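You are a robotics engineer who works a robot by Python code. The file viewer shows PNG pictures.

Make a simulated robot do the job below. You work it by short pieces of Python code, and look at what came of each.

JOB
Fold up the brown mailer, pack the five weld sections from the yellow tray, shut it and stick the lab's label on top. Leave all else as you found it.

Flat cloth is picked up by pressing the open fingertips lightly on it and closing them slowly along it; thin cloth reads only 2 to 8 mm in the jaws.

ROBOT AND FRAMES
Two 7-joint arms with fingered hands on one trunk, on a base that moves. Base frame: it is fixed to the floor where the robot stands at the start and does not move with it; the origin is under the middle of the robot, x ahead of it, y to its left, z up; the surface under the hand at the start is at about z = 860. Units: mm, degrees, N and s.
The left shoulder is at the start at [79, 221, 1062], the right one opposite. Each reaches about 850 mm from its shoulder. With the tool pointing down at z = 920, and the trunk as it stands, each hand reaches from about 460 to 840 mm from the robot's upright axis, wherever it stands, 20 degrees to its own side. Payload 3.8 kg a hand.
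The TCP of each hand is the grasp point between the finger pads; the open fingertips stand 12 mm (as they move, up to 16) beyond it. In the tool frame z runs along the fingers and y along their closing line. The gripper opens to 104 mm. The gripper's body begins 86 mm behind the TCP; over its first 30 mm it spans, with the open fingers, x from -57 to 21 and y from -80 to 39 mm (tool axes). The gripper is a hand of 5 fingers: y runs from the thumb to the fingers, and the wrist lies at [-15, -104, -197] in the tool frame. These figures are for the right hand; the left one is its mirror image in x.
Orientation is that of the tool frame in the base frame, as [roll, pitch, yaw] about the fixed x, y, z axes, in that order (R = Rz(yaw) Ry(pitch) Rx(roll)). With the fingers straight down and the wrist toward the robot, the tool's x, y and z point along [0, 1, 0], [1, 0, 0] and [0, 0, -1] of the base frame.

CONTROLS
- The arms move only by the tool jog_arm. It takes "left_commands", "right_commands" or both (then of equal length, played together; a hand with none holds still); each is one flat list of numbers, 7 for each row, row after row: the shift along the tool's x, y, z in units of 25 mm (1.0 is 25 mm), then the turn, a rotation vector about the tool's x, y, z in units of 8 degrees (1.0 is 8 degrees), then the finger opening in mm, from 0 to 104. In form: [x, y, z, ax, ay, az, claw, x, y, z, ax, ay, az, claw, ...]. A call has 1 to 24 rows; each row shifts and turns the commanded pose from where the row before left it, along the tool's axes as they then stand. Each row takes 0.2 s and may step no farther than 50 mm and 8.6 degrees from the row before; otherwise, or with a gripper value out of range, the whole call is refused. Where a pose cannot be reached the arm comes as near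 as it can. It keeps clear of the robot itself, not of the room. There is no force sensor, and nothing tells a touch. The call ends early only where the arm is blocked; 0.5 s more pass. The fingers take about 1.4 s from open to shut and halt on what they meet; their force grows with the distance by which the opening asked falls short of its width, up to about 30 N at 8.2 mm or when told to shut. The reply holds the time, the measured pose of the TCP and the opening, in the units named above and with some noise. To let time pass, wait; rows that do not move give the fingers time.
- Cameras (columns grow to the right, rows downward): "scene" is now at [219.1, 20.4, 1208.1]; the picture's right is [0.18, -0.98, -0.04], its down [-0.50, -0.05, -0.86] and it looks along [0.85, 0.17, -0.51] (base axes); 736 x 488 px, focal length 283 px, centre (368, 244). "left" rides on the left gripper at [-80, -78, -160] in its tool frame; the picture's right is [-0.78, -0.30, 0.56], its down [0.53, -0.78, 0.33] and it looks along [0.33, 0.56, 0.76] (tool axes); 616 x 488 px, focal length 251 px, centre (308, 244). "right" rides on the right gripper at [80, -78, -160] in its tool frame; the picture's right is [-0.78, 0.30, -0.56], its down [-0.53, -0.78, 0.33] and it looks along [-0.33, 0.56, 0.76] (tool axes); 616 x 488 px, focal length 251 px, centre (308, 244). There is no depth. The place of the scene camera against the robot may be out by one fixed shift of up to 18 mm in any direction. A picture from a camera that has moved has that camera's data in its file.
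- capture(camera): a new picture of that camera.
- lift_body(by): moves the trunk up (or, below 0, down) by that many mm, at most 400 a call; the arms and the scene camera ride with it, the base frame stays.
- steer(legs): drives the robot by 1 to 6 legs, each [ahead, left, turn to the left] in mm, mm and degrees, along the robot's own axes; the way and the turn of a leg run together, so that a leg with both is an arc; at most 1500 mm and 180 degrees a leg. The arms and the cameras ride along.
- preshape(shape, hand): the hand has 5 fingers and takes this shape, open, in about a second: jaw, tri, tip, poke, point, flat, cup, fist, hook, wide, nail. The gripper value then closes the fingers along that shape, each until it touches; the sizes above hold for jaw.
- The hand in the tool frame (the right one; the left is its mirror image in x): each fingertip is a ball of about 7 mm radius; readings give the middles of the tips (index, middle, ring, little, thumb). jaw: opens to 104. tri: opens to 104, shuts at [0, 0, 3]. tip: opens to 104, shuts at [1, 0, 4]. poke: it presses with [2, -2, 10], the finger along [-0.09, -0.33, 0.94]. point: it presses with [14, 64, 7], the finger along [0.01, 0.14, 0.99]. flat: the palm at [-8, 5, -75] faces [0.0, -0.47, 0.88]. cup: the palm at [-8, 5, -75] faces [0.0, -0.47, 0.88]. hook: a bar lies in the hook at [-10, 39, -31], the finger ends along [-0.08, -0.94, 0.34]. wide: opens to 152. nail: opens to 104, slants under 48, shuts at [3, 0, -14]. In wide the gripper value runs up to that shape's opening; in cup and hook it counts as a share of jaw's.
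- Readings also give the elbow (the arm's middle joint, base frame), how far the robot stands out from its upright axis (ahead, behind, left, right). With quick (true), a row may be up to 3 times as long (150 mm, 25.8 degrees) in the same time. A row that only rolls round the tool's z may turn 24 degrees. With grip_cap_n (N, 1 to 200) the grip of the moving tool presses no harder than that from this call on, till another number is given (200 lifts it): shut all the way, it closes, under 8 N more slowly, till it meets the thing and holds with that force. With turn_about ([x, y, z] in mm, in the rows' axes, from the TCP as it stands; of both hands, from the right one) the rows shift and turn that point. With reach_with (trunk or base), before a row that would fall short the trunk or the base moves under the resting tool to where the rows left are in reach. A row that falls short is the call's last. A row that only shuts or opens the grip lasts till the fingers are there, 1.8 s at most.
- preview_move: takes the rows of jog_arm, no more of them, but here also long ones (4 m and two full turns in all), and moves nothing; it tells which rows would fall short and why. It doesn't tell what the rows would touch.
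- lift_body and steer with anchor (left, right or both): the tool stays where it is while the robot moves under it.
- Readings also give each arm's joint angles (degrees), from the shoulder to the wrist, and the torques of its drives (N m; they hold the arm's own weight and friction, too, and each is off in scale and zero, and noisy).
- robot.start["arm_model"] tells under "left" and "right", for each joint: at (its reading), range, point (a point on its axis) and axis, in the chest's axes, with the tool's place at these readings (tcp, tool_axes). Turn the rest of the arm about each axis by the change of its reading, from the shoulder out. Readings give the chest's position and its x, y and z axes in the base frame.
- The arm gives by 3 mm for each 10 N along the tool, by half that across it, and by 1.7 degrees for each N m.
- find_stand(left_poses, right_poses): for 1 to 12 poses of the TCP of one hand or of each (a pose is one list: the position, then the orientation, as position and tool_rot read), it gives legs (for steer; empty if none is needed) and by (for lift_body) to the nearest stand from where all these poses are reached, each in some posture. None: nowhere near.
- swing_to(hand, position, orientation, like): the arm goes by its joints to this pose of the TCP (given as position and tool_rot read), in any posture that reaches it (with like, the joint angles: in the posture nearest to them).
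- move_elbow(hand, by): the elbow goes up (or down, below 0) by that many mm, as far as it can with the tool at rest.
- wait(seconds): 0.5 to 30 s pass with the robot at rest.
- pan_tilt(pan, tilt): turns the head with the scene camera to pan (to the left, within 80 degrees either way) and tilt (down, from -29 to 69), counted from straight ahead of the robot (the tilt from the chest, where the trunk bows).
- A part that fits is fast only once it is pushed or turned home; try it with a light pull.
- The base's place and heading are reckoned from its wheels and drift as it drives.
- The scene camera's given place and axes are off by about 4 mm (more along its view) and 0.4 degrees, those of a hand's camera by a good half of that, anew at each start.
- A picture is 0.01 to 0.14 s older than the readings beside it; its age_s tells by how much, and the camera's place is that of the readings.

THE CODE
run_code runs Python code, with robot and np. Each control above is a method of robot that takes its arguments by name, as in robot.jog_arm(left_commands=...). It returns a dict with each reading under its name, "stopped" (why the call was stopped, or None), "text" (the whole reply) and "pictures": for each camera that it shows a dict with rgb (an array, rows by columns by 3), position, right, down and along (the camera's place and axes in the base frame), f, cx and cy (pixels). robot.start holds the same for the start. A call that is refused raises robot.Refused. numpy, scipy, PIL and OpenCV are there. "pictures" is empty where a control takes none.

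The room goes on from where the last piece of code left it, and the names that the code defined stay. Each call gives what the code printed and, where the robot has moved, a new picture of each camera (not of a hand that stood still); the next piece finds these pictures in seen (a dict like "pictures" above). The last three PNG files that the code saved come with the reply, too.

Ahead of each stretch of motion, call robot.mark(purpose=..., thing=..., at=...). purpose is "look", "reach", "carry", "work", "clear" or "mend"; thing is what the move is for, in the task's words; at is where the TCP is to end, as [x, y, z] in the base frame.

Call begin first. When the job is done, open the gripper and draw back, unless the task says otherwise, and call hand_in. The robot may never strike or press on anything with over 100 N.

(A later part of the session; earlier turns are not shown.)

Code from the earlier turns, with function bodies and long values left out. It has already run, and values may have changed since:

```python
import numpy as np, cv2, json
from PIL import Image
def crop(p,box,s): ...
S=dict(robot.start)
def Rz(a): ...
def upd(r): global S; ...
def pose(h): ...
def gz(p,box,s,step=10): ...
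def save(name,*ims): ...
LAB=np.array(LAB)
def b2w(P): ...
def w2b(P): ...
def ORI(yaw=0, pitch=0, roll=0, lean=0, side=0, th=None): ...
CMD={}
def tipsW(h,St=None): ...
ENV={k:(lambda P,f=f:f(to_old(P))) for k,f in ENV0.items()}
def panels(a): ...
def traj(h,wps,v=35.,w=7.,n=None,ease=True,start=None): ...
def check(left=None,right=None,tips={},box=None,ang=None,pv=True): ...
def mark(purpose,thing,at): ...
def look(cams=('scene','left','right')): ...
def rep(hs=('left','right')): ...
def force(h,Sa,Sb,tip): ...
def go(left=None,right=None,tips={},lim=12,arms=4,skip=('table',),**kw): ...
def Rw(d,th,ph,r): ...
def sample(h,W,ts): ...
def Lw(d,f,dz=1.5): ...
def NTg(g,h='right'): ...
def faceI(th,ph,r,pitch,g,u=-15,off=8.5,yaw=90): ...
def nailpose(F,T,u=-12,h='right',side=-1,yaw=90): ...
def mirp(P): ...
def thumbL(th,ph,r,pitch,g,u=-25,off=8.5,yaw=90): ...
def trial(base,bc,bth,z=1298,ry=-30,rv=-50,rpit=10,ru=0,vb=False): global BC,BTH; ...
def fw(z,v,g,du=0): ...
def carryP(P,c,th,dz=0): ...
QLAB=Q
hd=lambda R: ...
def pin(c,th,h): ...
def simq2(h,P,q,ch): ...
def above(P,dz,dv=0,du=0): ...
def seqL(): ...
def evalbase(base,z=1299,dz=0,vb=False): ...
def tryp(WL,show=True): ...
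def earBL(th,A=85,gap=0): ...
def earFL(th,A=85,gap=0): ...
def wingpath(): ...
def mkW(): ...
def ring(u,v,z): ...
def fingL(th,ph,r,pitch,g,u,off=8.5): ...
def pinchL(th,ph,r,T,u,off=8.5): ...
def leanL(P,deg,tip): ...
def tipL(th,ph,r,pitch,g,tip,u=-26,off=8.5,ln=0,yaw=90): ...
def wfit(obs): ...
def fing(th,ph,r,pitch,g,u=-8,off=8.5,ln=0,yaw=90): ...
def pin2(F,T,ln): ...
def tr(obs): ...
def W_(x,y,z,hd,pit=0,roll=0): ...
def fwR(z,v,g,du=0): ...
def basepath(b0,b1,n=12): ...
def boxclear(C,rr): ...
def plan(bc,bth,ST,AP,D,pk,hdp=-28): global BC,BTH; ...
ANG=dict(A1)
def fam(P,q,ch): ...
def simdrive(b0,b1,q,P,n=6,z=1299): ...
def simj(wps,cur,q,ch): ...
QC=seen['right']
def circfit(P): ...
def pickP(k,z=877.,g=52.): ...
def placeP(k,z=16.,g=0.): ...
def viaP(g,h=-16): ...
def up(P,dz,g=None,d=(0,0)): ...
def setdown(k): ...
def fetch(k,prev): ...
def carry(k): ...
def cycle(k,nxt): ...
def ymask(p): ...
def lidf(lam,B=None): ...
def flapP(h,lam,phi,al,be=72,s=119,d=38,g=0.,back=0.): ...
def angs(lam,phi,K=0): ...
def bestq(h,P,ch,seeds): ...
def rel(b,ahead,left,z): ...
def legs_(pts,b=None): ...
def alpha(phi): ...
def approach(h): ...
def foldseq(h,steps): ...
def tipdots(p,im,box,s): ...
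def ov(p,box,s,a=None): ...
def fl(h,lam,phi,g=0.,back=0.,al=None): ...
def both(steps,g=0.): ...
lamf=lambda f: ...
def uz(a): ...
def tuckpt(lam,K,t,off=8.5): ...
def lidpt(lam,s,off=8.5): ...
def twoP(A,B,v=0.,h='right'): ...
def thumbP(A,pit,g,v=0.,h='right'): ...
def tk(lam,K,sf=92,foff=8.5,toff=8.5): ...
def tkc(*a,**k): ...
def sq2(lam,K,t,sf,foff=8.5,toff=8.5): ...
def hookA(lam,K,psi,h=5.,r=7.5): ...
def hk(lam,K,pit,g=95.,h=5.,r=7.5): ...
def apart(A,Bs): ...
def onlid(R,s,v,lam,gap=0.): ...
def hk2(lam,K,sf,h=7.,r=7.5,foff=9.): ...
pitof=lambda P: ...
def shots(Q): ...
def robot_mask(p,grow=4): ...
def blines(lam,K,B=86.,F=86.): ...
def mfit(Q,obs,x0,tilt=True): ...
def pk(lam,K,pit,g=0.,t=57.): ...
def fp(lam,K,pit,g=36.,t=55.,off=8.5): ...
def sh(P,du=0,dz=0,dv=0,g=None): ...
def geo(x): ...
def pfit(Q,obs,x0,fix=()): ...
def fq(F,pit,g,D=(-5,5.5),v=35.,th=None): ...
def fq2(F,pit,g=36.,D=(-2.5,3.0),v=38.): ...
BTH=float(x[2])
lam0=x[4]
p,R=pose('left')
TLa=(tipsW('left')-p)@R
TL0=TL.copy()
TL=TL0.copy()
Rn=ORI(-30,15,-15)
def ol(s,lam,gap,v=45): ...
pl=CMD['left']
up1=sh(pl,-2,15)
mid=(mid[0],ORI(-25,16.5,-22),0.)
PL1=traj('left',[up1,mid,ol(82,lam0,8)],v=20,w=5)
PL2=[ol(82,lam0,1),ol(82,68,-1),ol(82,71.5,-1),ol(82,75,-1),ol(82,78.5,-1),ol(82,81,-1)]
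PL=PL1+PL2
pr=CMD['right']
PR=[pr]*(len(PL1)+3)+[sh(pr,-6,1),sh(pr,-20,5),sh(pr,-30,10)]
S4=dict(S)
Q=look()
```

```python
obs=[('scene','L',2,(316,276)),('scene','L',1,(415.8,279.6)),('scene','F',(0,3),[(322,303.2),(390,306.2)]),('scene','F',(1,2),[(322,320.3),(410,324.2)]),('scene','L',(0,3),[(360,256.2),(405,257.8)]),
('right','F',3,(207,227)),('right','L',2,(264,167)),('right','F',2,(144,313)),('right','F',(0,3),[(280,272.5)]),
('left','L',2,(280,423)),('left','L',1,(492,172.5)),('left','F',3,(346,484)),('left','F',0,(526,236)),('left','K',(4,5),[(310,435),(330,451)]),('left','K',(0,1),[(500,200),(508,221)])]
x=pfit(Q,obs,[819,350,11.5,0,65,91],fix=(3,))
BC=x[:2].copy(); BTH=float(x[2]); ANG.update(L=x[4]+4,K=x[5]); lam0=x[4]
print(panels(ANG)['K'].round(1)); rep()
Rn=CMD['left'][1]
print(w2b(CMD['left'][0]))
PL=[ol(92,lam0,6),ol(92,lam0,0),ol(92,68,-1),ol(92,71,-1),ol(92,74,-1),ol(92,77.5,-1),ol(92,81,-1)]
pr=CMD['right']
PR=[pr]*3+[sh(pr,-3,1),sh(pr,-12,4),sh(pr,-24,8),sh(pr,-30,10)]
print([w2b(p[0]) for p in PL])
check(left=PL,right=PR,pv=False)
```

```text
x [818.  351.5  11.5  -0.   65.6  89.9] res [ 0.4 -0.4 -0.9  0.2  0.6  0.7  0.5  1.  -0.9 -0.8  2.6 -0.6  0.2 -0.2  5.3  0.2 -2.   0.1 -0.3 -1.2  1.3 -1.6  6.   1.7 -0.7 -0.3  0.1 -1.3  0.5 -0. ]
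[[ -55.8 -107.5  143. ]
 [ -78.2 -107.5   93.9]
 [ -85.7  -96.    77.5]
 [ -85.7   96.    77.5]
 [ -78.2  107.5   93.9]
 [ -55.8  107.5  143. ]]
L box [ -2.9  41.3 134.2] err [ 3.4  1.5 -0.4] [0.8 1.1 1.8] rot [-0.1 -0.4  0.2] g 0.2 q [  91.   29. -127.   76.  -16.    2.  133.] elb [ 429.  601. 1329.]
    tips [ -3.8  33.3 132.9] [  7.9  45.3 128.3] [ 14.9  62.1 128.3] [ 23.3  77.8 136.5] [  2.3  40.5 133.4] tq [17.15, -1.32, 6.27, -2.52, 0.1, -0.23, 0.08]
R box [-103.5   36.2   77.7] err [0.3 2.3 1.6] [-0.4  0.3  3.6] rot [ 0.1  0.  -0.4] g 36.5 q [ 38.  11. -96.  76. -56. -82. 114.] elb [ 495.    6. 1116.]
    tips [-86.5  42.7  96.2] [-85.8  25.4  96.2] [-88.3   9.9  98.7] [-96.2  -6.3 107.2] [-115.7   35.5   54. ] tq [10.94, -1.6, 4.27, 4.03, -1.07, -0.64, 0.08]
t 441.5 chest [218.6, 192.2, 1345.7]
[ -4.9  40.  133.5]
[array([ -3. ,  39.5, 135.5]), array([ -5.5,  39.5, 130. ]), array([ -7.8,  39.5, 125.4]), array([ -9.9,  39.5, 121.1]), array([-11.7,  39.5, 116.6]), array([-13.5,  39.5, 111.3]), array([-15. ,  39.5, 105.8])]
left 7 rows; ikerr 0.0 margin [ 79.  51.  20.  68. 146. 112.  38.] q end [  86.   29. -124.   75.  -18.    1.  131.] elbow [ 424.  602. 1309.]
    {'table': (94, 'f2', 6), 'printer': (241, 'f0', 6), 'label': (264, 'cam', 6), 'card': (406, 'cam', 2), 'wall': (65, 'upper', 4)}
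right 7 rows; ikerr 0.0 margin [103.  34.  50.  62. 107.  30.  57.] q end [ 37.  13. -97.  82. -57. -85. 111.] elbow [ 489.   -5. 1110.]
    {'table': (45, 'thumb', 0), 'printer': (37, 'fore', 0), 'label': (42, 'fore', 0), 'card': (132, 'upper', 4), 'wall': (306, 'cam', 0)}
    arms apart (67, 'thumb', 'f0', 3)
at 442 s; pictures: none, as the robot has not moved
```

```python
PR=[pr,sh(pr,1.5,0),sh(pr,2.5,-1),sh(pr,2.5,-1),sh(pr,-8,3),sh(pr,-22,8),sh(pr,-30,10)]
mark('work','shut the lid of the mailer',PL[-1][0])
go(left=PL,right=PR,quiet=True)
ANG.update(L=83,K=86)
Q=look(); shots(Q); rep()
```

```text
lam 79 R fingers s,off [(np.float64(202.5), np.float64(-12.2)), (np.float64(201.7), np.float64(-12.0))] thumb t,n 63.8 64.3 tip [-86.8   0.   39.6]
L thumb s,off 97.5 12.0 F right [ 4.1  0.6 -0.2] F left [1.1 0.1 4.4]
L box [-12.   38.4 110.1] err [ 3.7 -1.6  3.6] [ 2.3 -0.5  4.9] rot [-0.1 -0.6 -0.1] g 0.2 q [  86.   30. -124.   76.  -17.    1.  130.] elb [ 426.  602. 1309.]
    tips [-14.8  33.3 109.1] [ -0.5  43.7 104.8] [  6.8  58.  105.4] [ 14.2  74.8 112.4] [ -9.2  40.1 110.4] tq [13.79, -0.75, 4.22, -1.36, 0.0, 0.17, 0.03]
R box [-133.7   35.6   88. ] err [0.3 1.1 2.4] [-0.8  0.4  3.3] rot [ 0.1  0.  -0.4] g 36.6 q [ 36.  13. -96.  83. -58. -86. 111.] elb [ 491.   -6. 1108.]
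    tips [-116.7   42.1  106.4] [-115.9   24.8  106.5] [-118.5    9.3  109. ] [-126.3   -6.8  117.5] [-145.9   34.9   64.3] tq [10.26, -1.88, 4.14, 4.3, -1.13, -0.55, 0.12]
t 444.4 chest [218.4, 191.9, 1345.8]
at 444 s; pictures: scene, right, left, a.png, b.png
```

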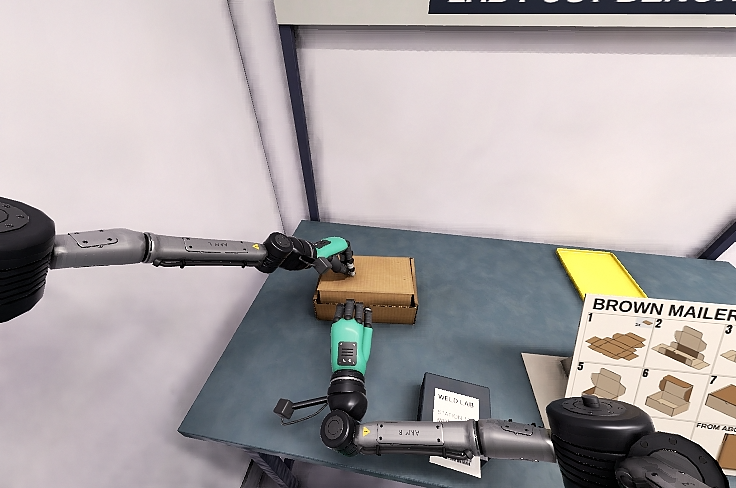

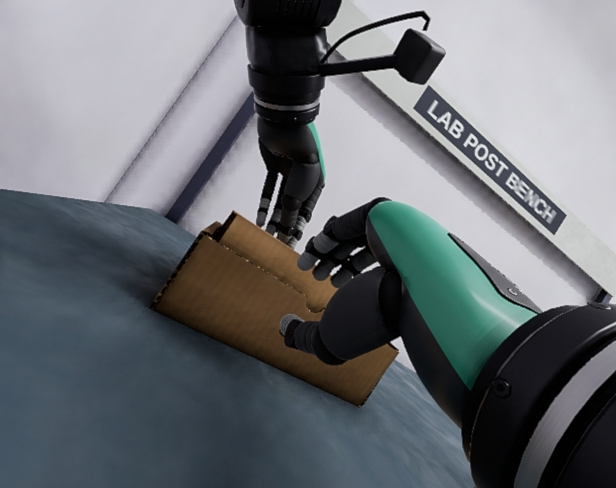

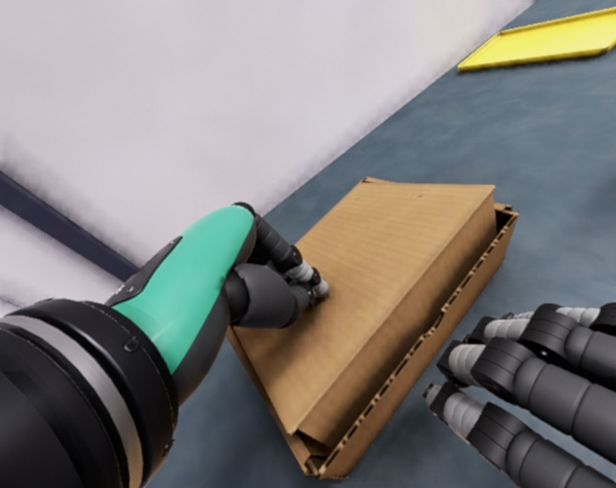

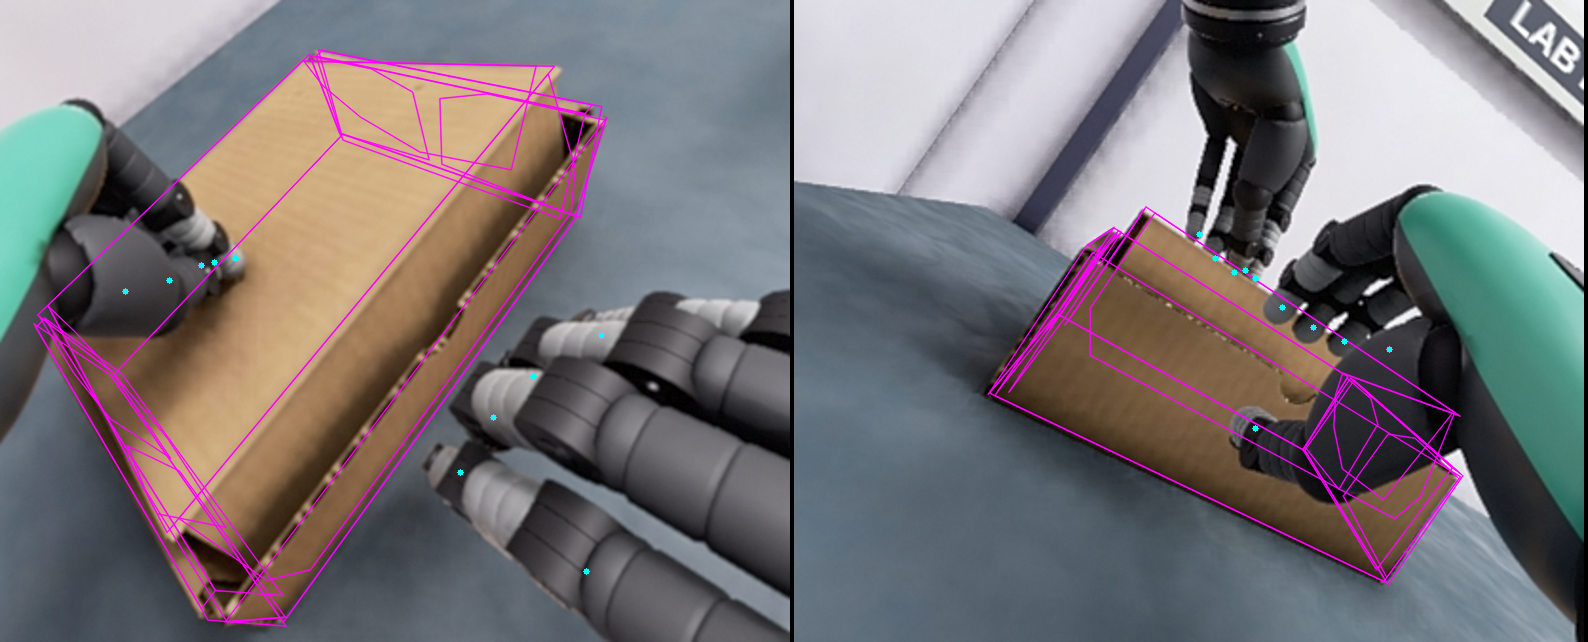

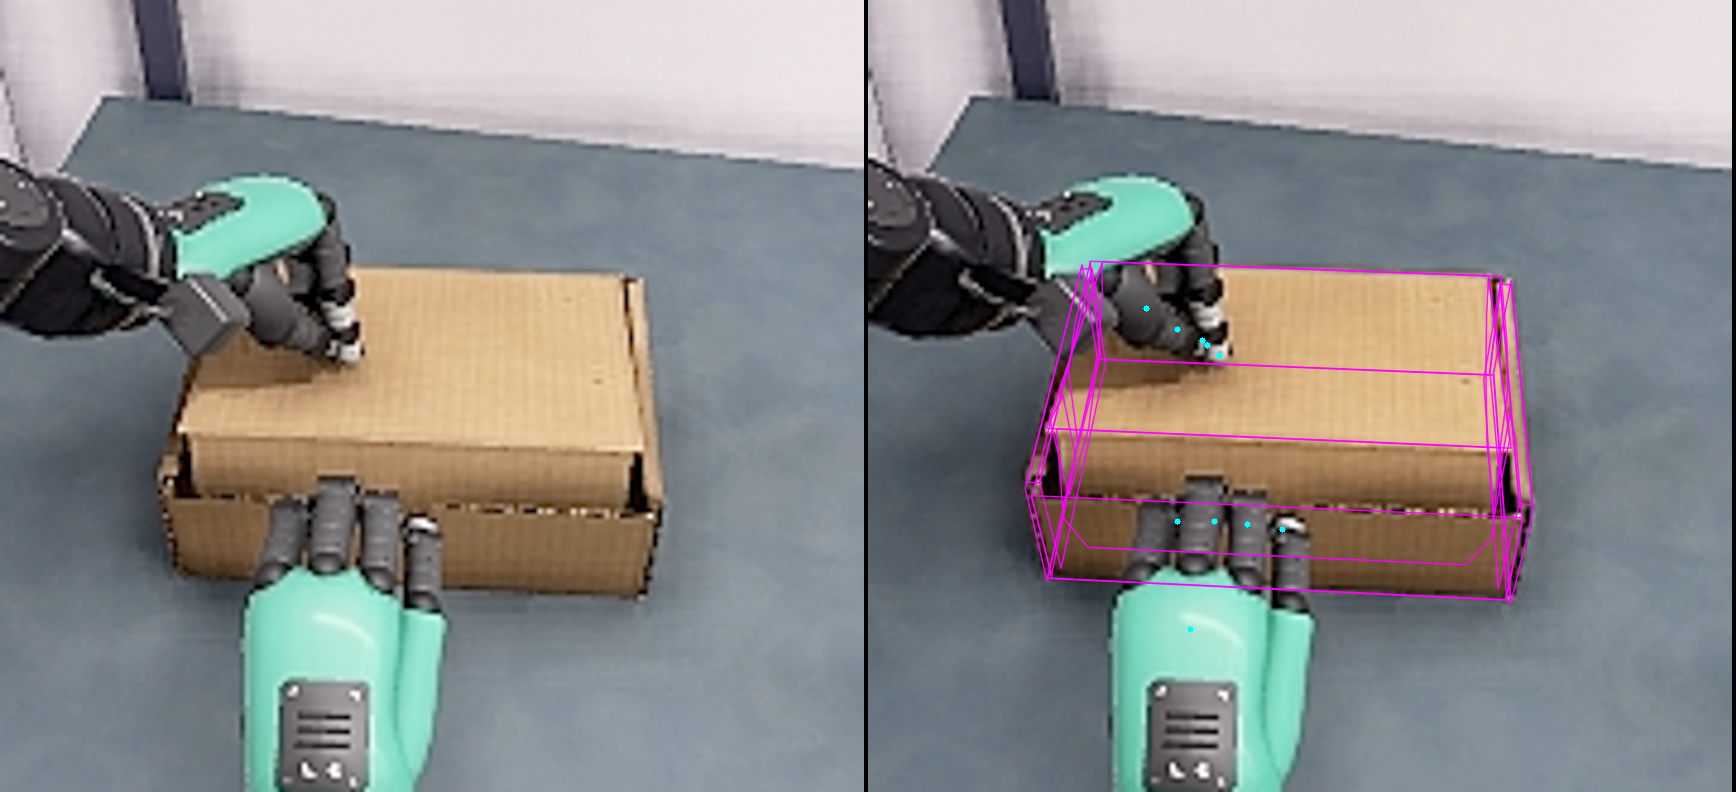

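```python
PL=[ol(92,84,-1),ol(92,87,-1),ol(92,90,-1),ol(92,92,-1)]
print([w2b(p[0]) for p in PL])
mark('work','shut the lid of the mailer',PL[-1][0])
go(left=PL,quiet=True)
ANG.update(L=94,K=85)
Q=look(); shots(Q); rep()
save('c.png',gz(Q['scene'],(305,245,425,335),8,5),gz(Q['right'],(130,190,420,420),3.13,20))
```

```text
[array([-16. ,  39.5, 101.1]), array([-16.8,  39.5,  96.3]), array([-17.3,  39.5,  91.9]), array([-17.6,  39.5,  89. ])]
lam 90 R fingers s,off [(np.float64(201.1), np.float64(26.3)), (np.float64(200.3), np.float64(26.3))] thumb t,n 22.5 74.1 tip [-77.3   0.    7.7]
L thumb s,off 94.0 13.3 F right [ 3.8  0.7 -0.2] F left [ 1.2 -0.3  3.4]
L box [-15.6  40.2  93. ] err [3.1 1.1 4.1] [0.7 0.4 4. ] rot [-0.  -0.6 -0.1] g 0.2 q [  83.   30. -121.   74.  -18.    1.  129.] elb [ 423.  602. 1292.]
    tips [-18.1  35.   91.8] [-4.2 45.5 87.8] [-0.8 61.4 88.2] [10.6 76.6 95.4] [-10.3  42.2  92.6] tq [14.39, -0.16, 4.47, -1.08, -0.02, 0.05, 0.02]
R box [-133.4   35.7   87.3] err [0.3 1.1 2. ] [-0.2  0.4  2.4] rot [ 0.1  0.  -0.4] g 36.6 q [ 36.  13. -96.  82. -58. -85. 111.] elb [ 489.   -3. 1108.]
    tips [-116.4   42.1  105.8] [-115.6   24.8  105.8] [-118.2    9.4  108.3] [-126.    -6.8  116.8] [-145.6   34.9   63.6] tq [10.25, -1.64, 4.21, 4.2, -1.14, -0.56, 0.12]
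t 445.9 chest [218.3, 191.9, 1345.8]
at 446 s; pictures: scene, left, a.png, b.png, c.png
```

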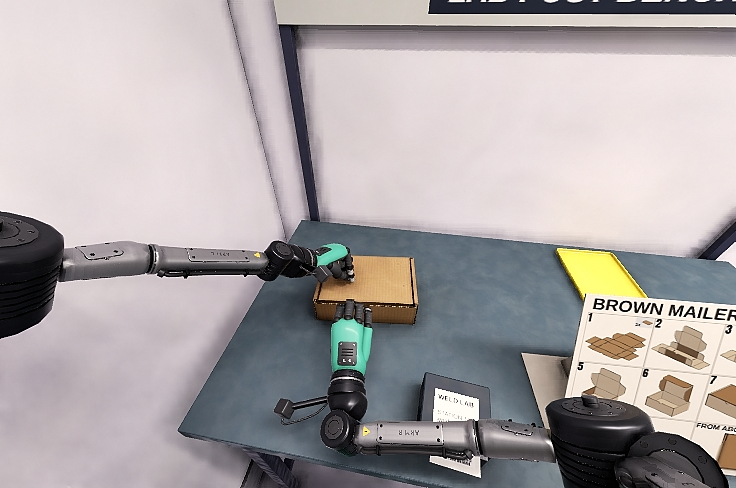

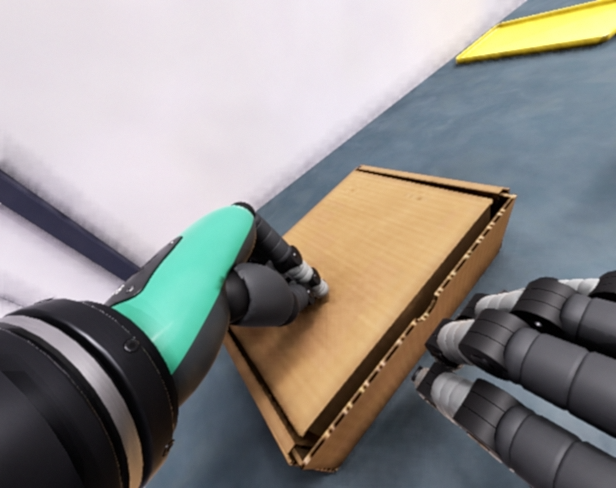

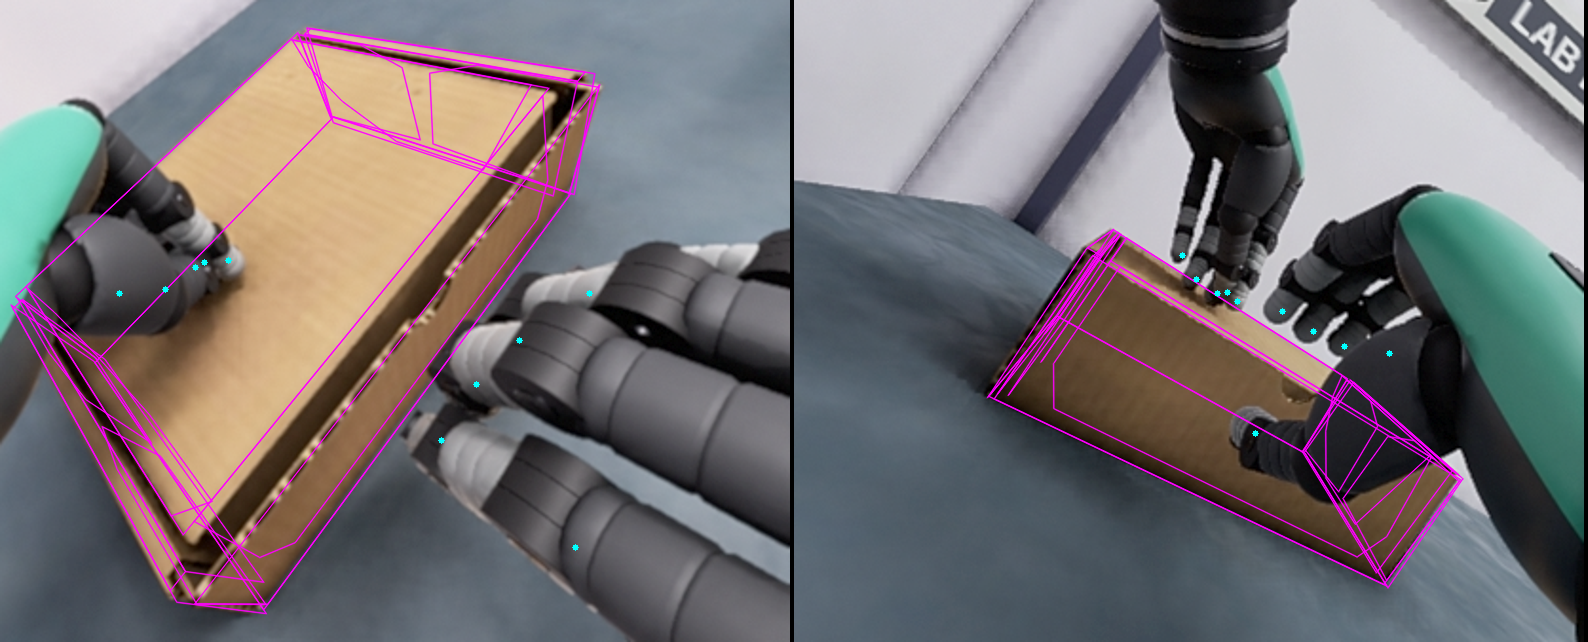

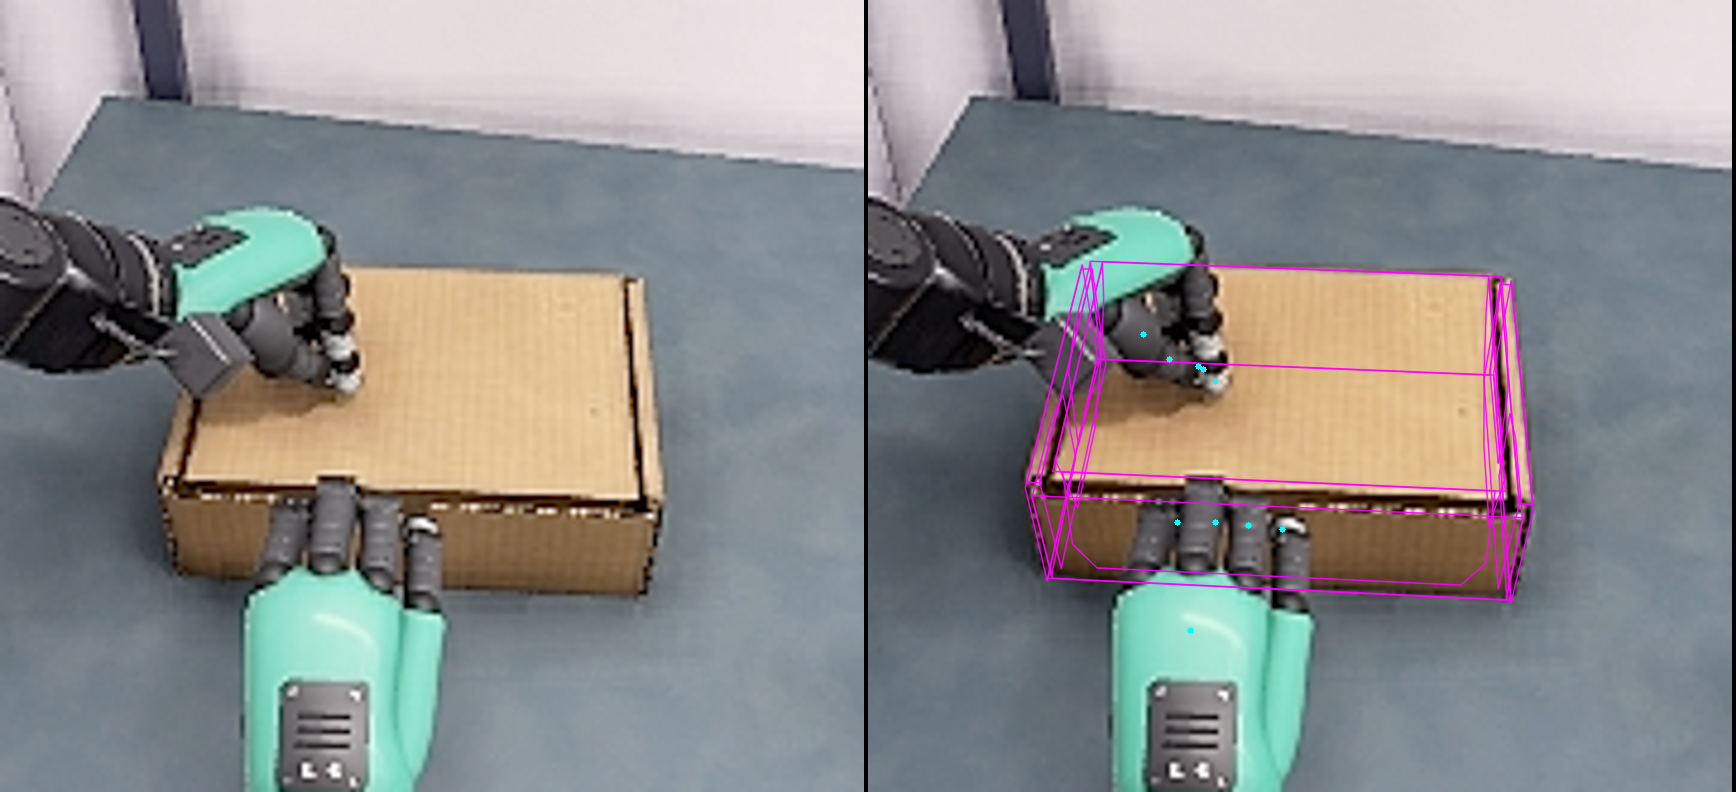

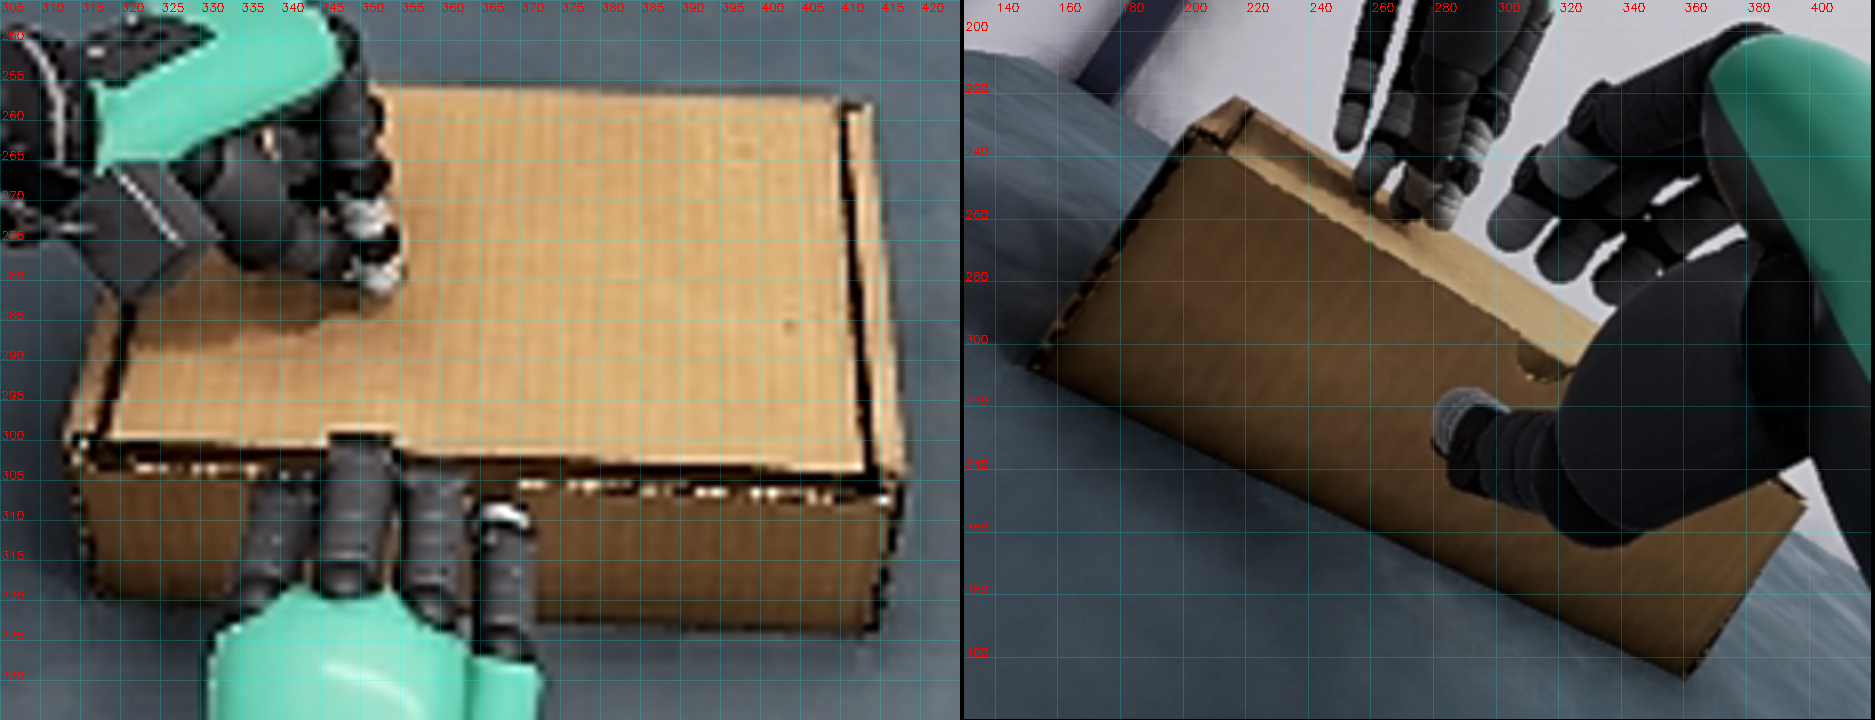

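```python
pl=CMD['left']
PL=[sh(pl,0,-3),sh(pl,0,-5.5),sh(pl,0,-5.5)]
mark('work','press the lid home',PL[-1][0])
go(left=PL,quiet=True)
print(force('left',S,S4,np.zeros(3))[0]); rep(['left'])
upd(robot.wait(seconds=3))
Q=look(); shots(Q); rep(['left'])
```

```text
[-0.1 -0.  11.1]
L box [-14.2  39.4  91. ] err [3.9 0.3 7.4] [ 2.9 -0.5  7.7] rot [-0.  -0.9  0.2] g 0.2 q [  82.   30. -120.   73.  -18.    1.  128.] elb [ 420.  601. 1290.]
    tips [-19.3  34.3  89.5] [-2.7 44.9 85.5] [ 0.2 62.4 86.1] [11.9 75.9 93.6] [-9.1 38.6 91.9] tq [10.23, 0.01, 1.49, -1.59, -0.15, 0.18, -0.09]
t 447.1 chest [218.1, 192.1, 1344.7]
lam 90 R fingers s,off [(np.float64(201.3), np.float64(25.4)), (np.float64(200.4), np.float64(25.4))] thumb t,n 23.4 74.1 tip [-77.3   0.    7.7]
L thumb s,off 92.1 12.4 F right [ 3.9  0.7 -0.2] F left [ 0.2 -0.3 10.3]
L box [-13.9  39.   90.9] err [ 3.9 -0.1  6.9] [ 3.5 -0.9  7.9] rot [-0.  -0.9  0.1] g 0.2 q [  82.   30. -120.   73.  -19.    1.  128.] elb [ 424.  602. 1291.]
    tips [-19.4  34.9  91. ] [-1.2 44.7 86.2] [-0.5 62.  85.6] [12.3 75.5 93.4] [-7.4 39.3 92.2] tq [10.85, 0.1, 1.58, -1.5, -0.16, 0.16, -0.06]
t 450.2 chest [218.4, 191.9, 1344.6]
at 450 s; pictures: scene, a.png, b.png
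```

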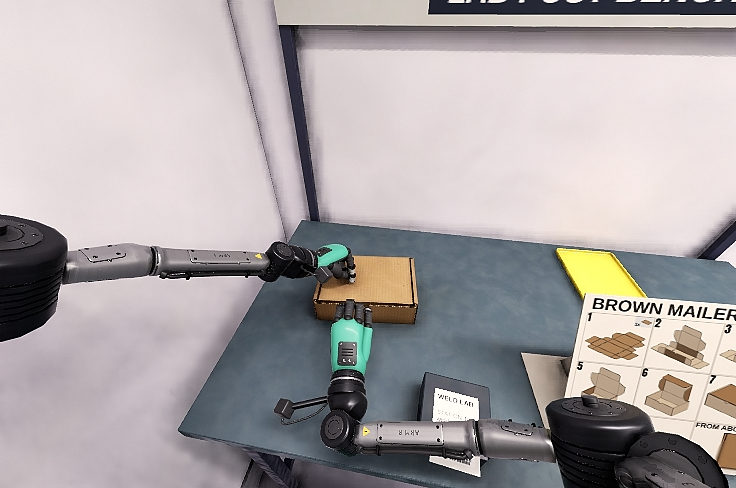

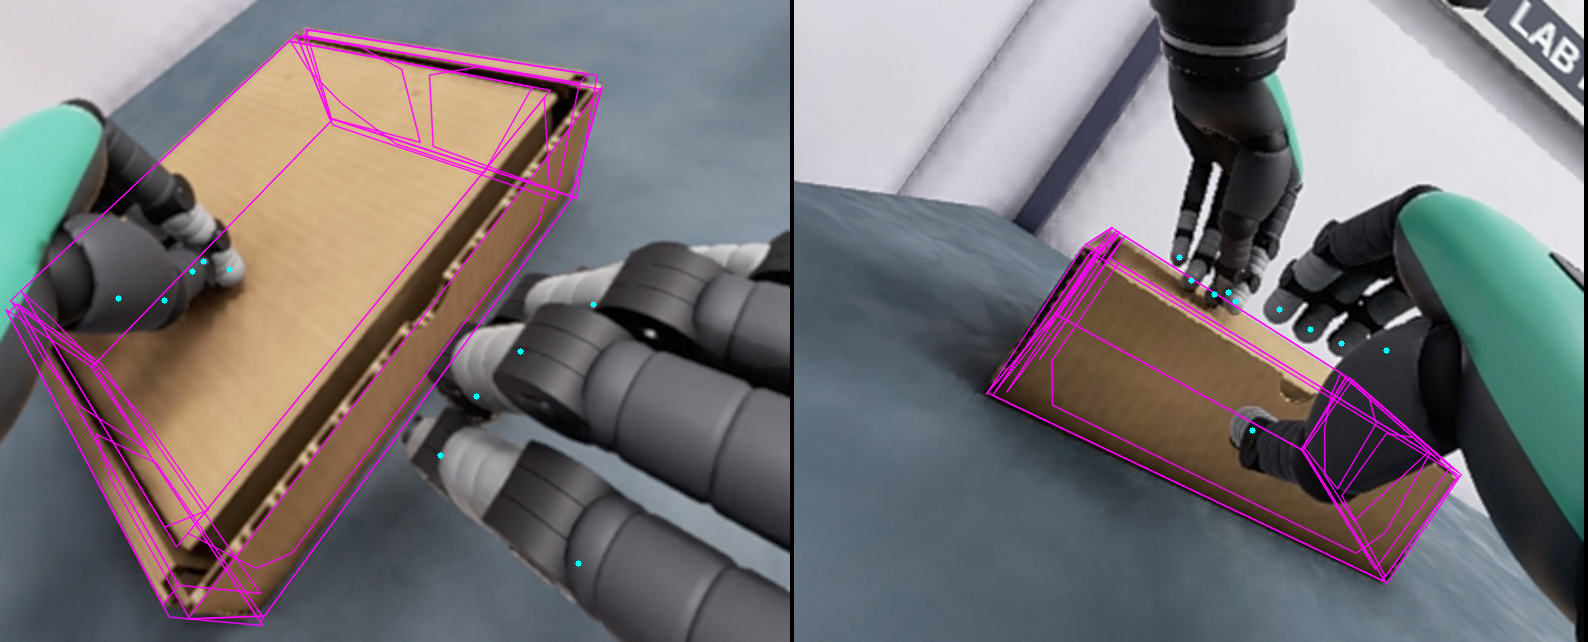

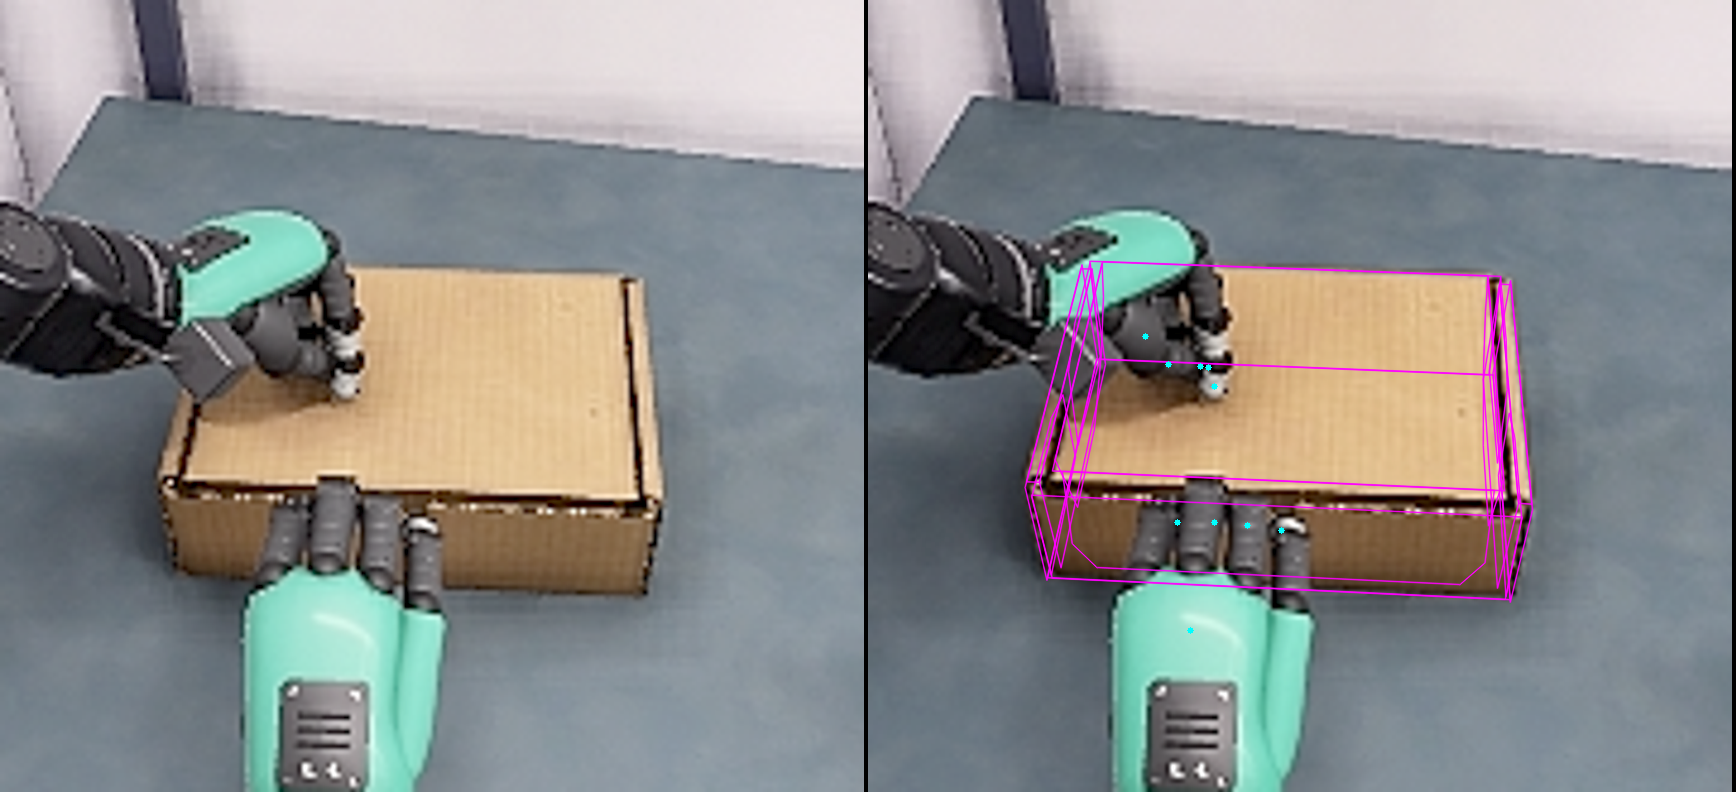

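```python
print(type(QLAB), list(QLAB) if isinstance(QLAB,dict) else len(QLAB), LAB, type(QC), list(QC) if isinstance(QC,dict) else '')
print(S['text'][:2500] if 'text' in S else S)
print({k:(v if not hasattr(v,'shape') else v.shape) for k,v in ENV.items()} if isinstance(ENV,dict) else ENV)
```

```text
<class 'dict'> ['scene', 'left', 'right'] [[587.1 172.1 929.7]
 [594.5  94.  929.2]
 [477.8  83.5 928.4]
 [470.5 161.5 928.9]] <class 'dict'> ['position', 'right', 'down', 'along', 'f', 'cx', 'cy', 'age_s', 'rgb']
t: 0.0
left_position: [386.4, 443.4, 1008.0]
left_tool_rot: [179.9, 0.0, 90.0]
left_grip_width: 103.5
left_shape: jaw
left_fingertips: [[-5.9, 57.9, 3.5], [11.6, 59.1, 4.1], [28.0, 60.1, -0.2], [43.3, 56.5, -19.2], [0.2, -58.8, 2.7]]
left_joint angles: [17.8, 57.8, 48.0, 124.3, 72.5, -112.5, 9.3]
left_joint torques: [5.89, 10.3, 3.47, 0.57, -0.06, 0.8, 0.03]
left_elbow: [106.1, 479.6, 926.2]
right_position: [454.8, -14.3, 1066.7]
right_tool_rot: [179.9, 0.0, 90.0]
right_grip_width: 103.7
right_shape: jaw
right_fingertips: [[5.9, 58.0, 3.7], [-11.1, 59.5, 3.6], [-28.4, 58.5, -0.7], [-43.2, 56.9, -18.9], [-0.1, -59.5, 2.3]]
right_joint angles: [112.8, 25.6, -62.3, 113.8, -108.9, 112.4, -101.9]
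right_joint torques: [13.27, 1.52, 6.44, -1.45, -0.7, -0.3, 0.12]
right_elbow: [348.3, -325.4, 1117.2]
trunk travel left (down, up): [-150.0, 306.0]
robot x, y, heading: [3.5, 0.1, 0.0]
stands out: [532.0, 316.0, 547.0, 389.0]
chest position: [39.3, 0.2, 1072.0]
chest axes: [[0.97, 0.0, -0.243], [0.0, 1.0, -0.0001], [0.243, 0.0001, 0.97]]
head pan, tilt: [10.5, 16.6]
{'table': <function <lambda> at 0x7f03f7f06980>, 'printer': <function <lambda> at 0x7f03f7f06a20>, 'label': <function <lambda> at 0x7f03f7f06ac0>, 'card': <function <lambda> at 0x7f03f7f06b60>, 'wall': <function <lambda> at 0x7f03f7f06c00>}
at 450 s; pictures: none, as the robot has not moved
```

```python
print({k:v for k,v in S.items() if k not in('text','pictures')})
def im(p): return Image.fromarray(p['rgb'])
from PIL import Image
save('a.png',crop(QC,(0,0,616,488),1.6))
save('b.png',*[crop(QLAB[k],(0,0,QLAB[k]['rgb'].shape[1],488),1.0) for k in ('scene','right','left')])
save('c.png',gz(Q['scene'],(405,360,505,488),7,10),crop(Q['scene'],(560,285,736,488),4.4))
```

```text
{'stopped': None, 't': 450.2, 'left_position': [796.8, 387.3, 951.9], 'left_tool_rot': [163.7, 14.0, 69.3], 'left_grip_width': 0.2, 'left_shape': 'jaw', 'left_fingertips': [[-6.2, -2.9, 0.7], [12.4, 6.8, 3.8], [27.1, -0.6, -1.5], [42.9, 6.3, -12.0], [3.3, 5.7, -0.6]], 'left_joint angles': [81.9, 29.5, -120.3, 73.3, -18.6, 0.9, 128.1], 'left_joint torques': [10.85, 0.1, 1.58, -1.5, -0.16, 0.16, -0.06], 'left_elbow': [424.3, 601.7, 1291.1], 'right_position': [680.3, 360.1, 947.7], 'right_tool_rot': [123.8, -0.1, 103.4], 'right_grip_width': 36.6, 'right_shape': 'jaw', 'right_fingertips': [[6.0, 24.9, 3.9], [-11.3, 25.1, 4.1], [-26.7, 25.5, 0.2], [-42.6, 27.9, -11.5], [-0.4, -26.5, 3.1]], 'right_joint angles': [36.5, 13.3, -96.1, 82.3, -57.8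, -85.4, 110.9], 'right_joint torques': [10.19, -1.79, 4.24, 4.17, -1.13, -0.57, 0.12], 'right_elbow': [488.9, -2.6, 1107.5], 'trunk travel left (down, up)': [-414.0, 42.0], 'robot x, y, heading': [247.5, 200.0, 15.0], 'stands out': [629.0, 362.0, 422.0, 342.0], 'chest position': [218.4, 191.9, 1344.6], 'chest axes': [[0.9662, 0.2576, -0.0046], [-0.2576, 0.9662, 0.0002], [0.0045, 0.001, 1.0]], 'head pan, tilt': [-0.1, 40.1], 'arm_model': {'left': {'at': [17.84, 57.8, 48.03, 124.26, 72.48, -112.55, 9.29], 'range': [[-66.0, 170.0], [-23.0, 147.0], [-147.0, 147.0], [2.0, 144.0], [-164.0, 164.0], [-115.0, 115.0], [-172.0, 172.0]], 'point': [[39.7, 152.0, 0.2], [39.7, 221.0, 0.2], [54.0, 295.1, -44.2], [100.5, 479.8, -124.1], [140.7, 491.5, -23.4], [201.9, 458.2, 188.5], [244.7, 458.2, 153.9]], 'axis': [[0.0, -1.0, -0.0001], [0.9518, 0.0, 0.3066], [-0.1634, -0.8463, 0.5071], [0.8812, -0.3562, -0.3106], [-0.2746, 0.149, -0.9499], [-0.1015, -0.9869, -0.1255], [-0.7778, 0.0001, 0.6285]], 'slides': [False, False, False, False, False, False, False], 'tcp': [351.2, 443.2, 22.5], 'tool_axes': [[0.0001, 1.0, 0.0], [0.97, -0.0001, 0.243], [0.243, -0.0001, -0.97]]}, 'right': {'at': [112.76, 25.64, -62.29, 113.77, -108.86, 112.39, -101.88], 'range': [[-66.0, 170.0], [-23.0, 147.0], [-147.0, 147.0], [2.0, 144.0], [-164.0, 164.0], [-115.0, 115.0], [-172.0, 172.0]], 'point': [[39.7, -152.2, 0.2], [39.7, -221.2, 0.2], [112.5, -259.1, 30.7], [287.5, -324.0, 119.1], [293.6, -231.2, 176.2], [254.2, -29.4, 262.6], [297.0, -29.4, 228.0]], 'axis': [[0.0, -1.0, -0.0001], [0.3871, 0.0001, -0.922], [0.8312, -0.4328, 0.3489], [-0.5283, -0.4193, 0.7383], [-0.1766, 0.9048, 0.3875], [-0.6151, 0.2059, -0.761], [0.7777, 0.0, -0.6286]], 'slides': [False, False, False, False, False, False, False], 'tcp': [403.4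, -14.4, 96.6], 'tool_axes': [[0.0, 1.0, 0.0], [0.9701, 0.0, 0.2428], [0.2428, 0.0, -0.9701]]}}, "left joints allow a turn about the tool's z of": [50.0, -130.0], "right joints allow a turn about the tool's z of": [70.0, -140.0]}
at 450 s; pictures: a.png, b.png, c.png
```

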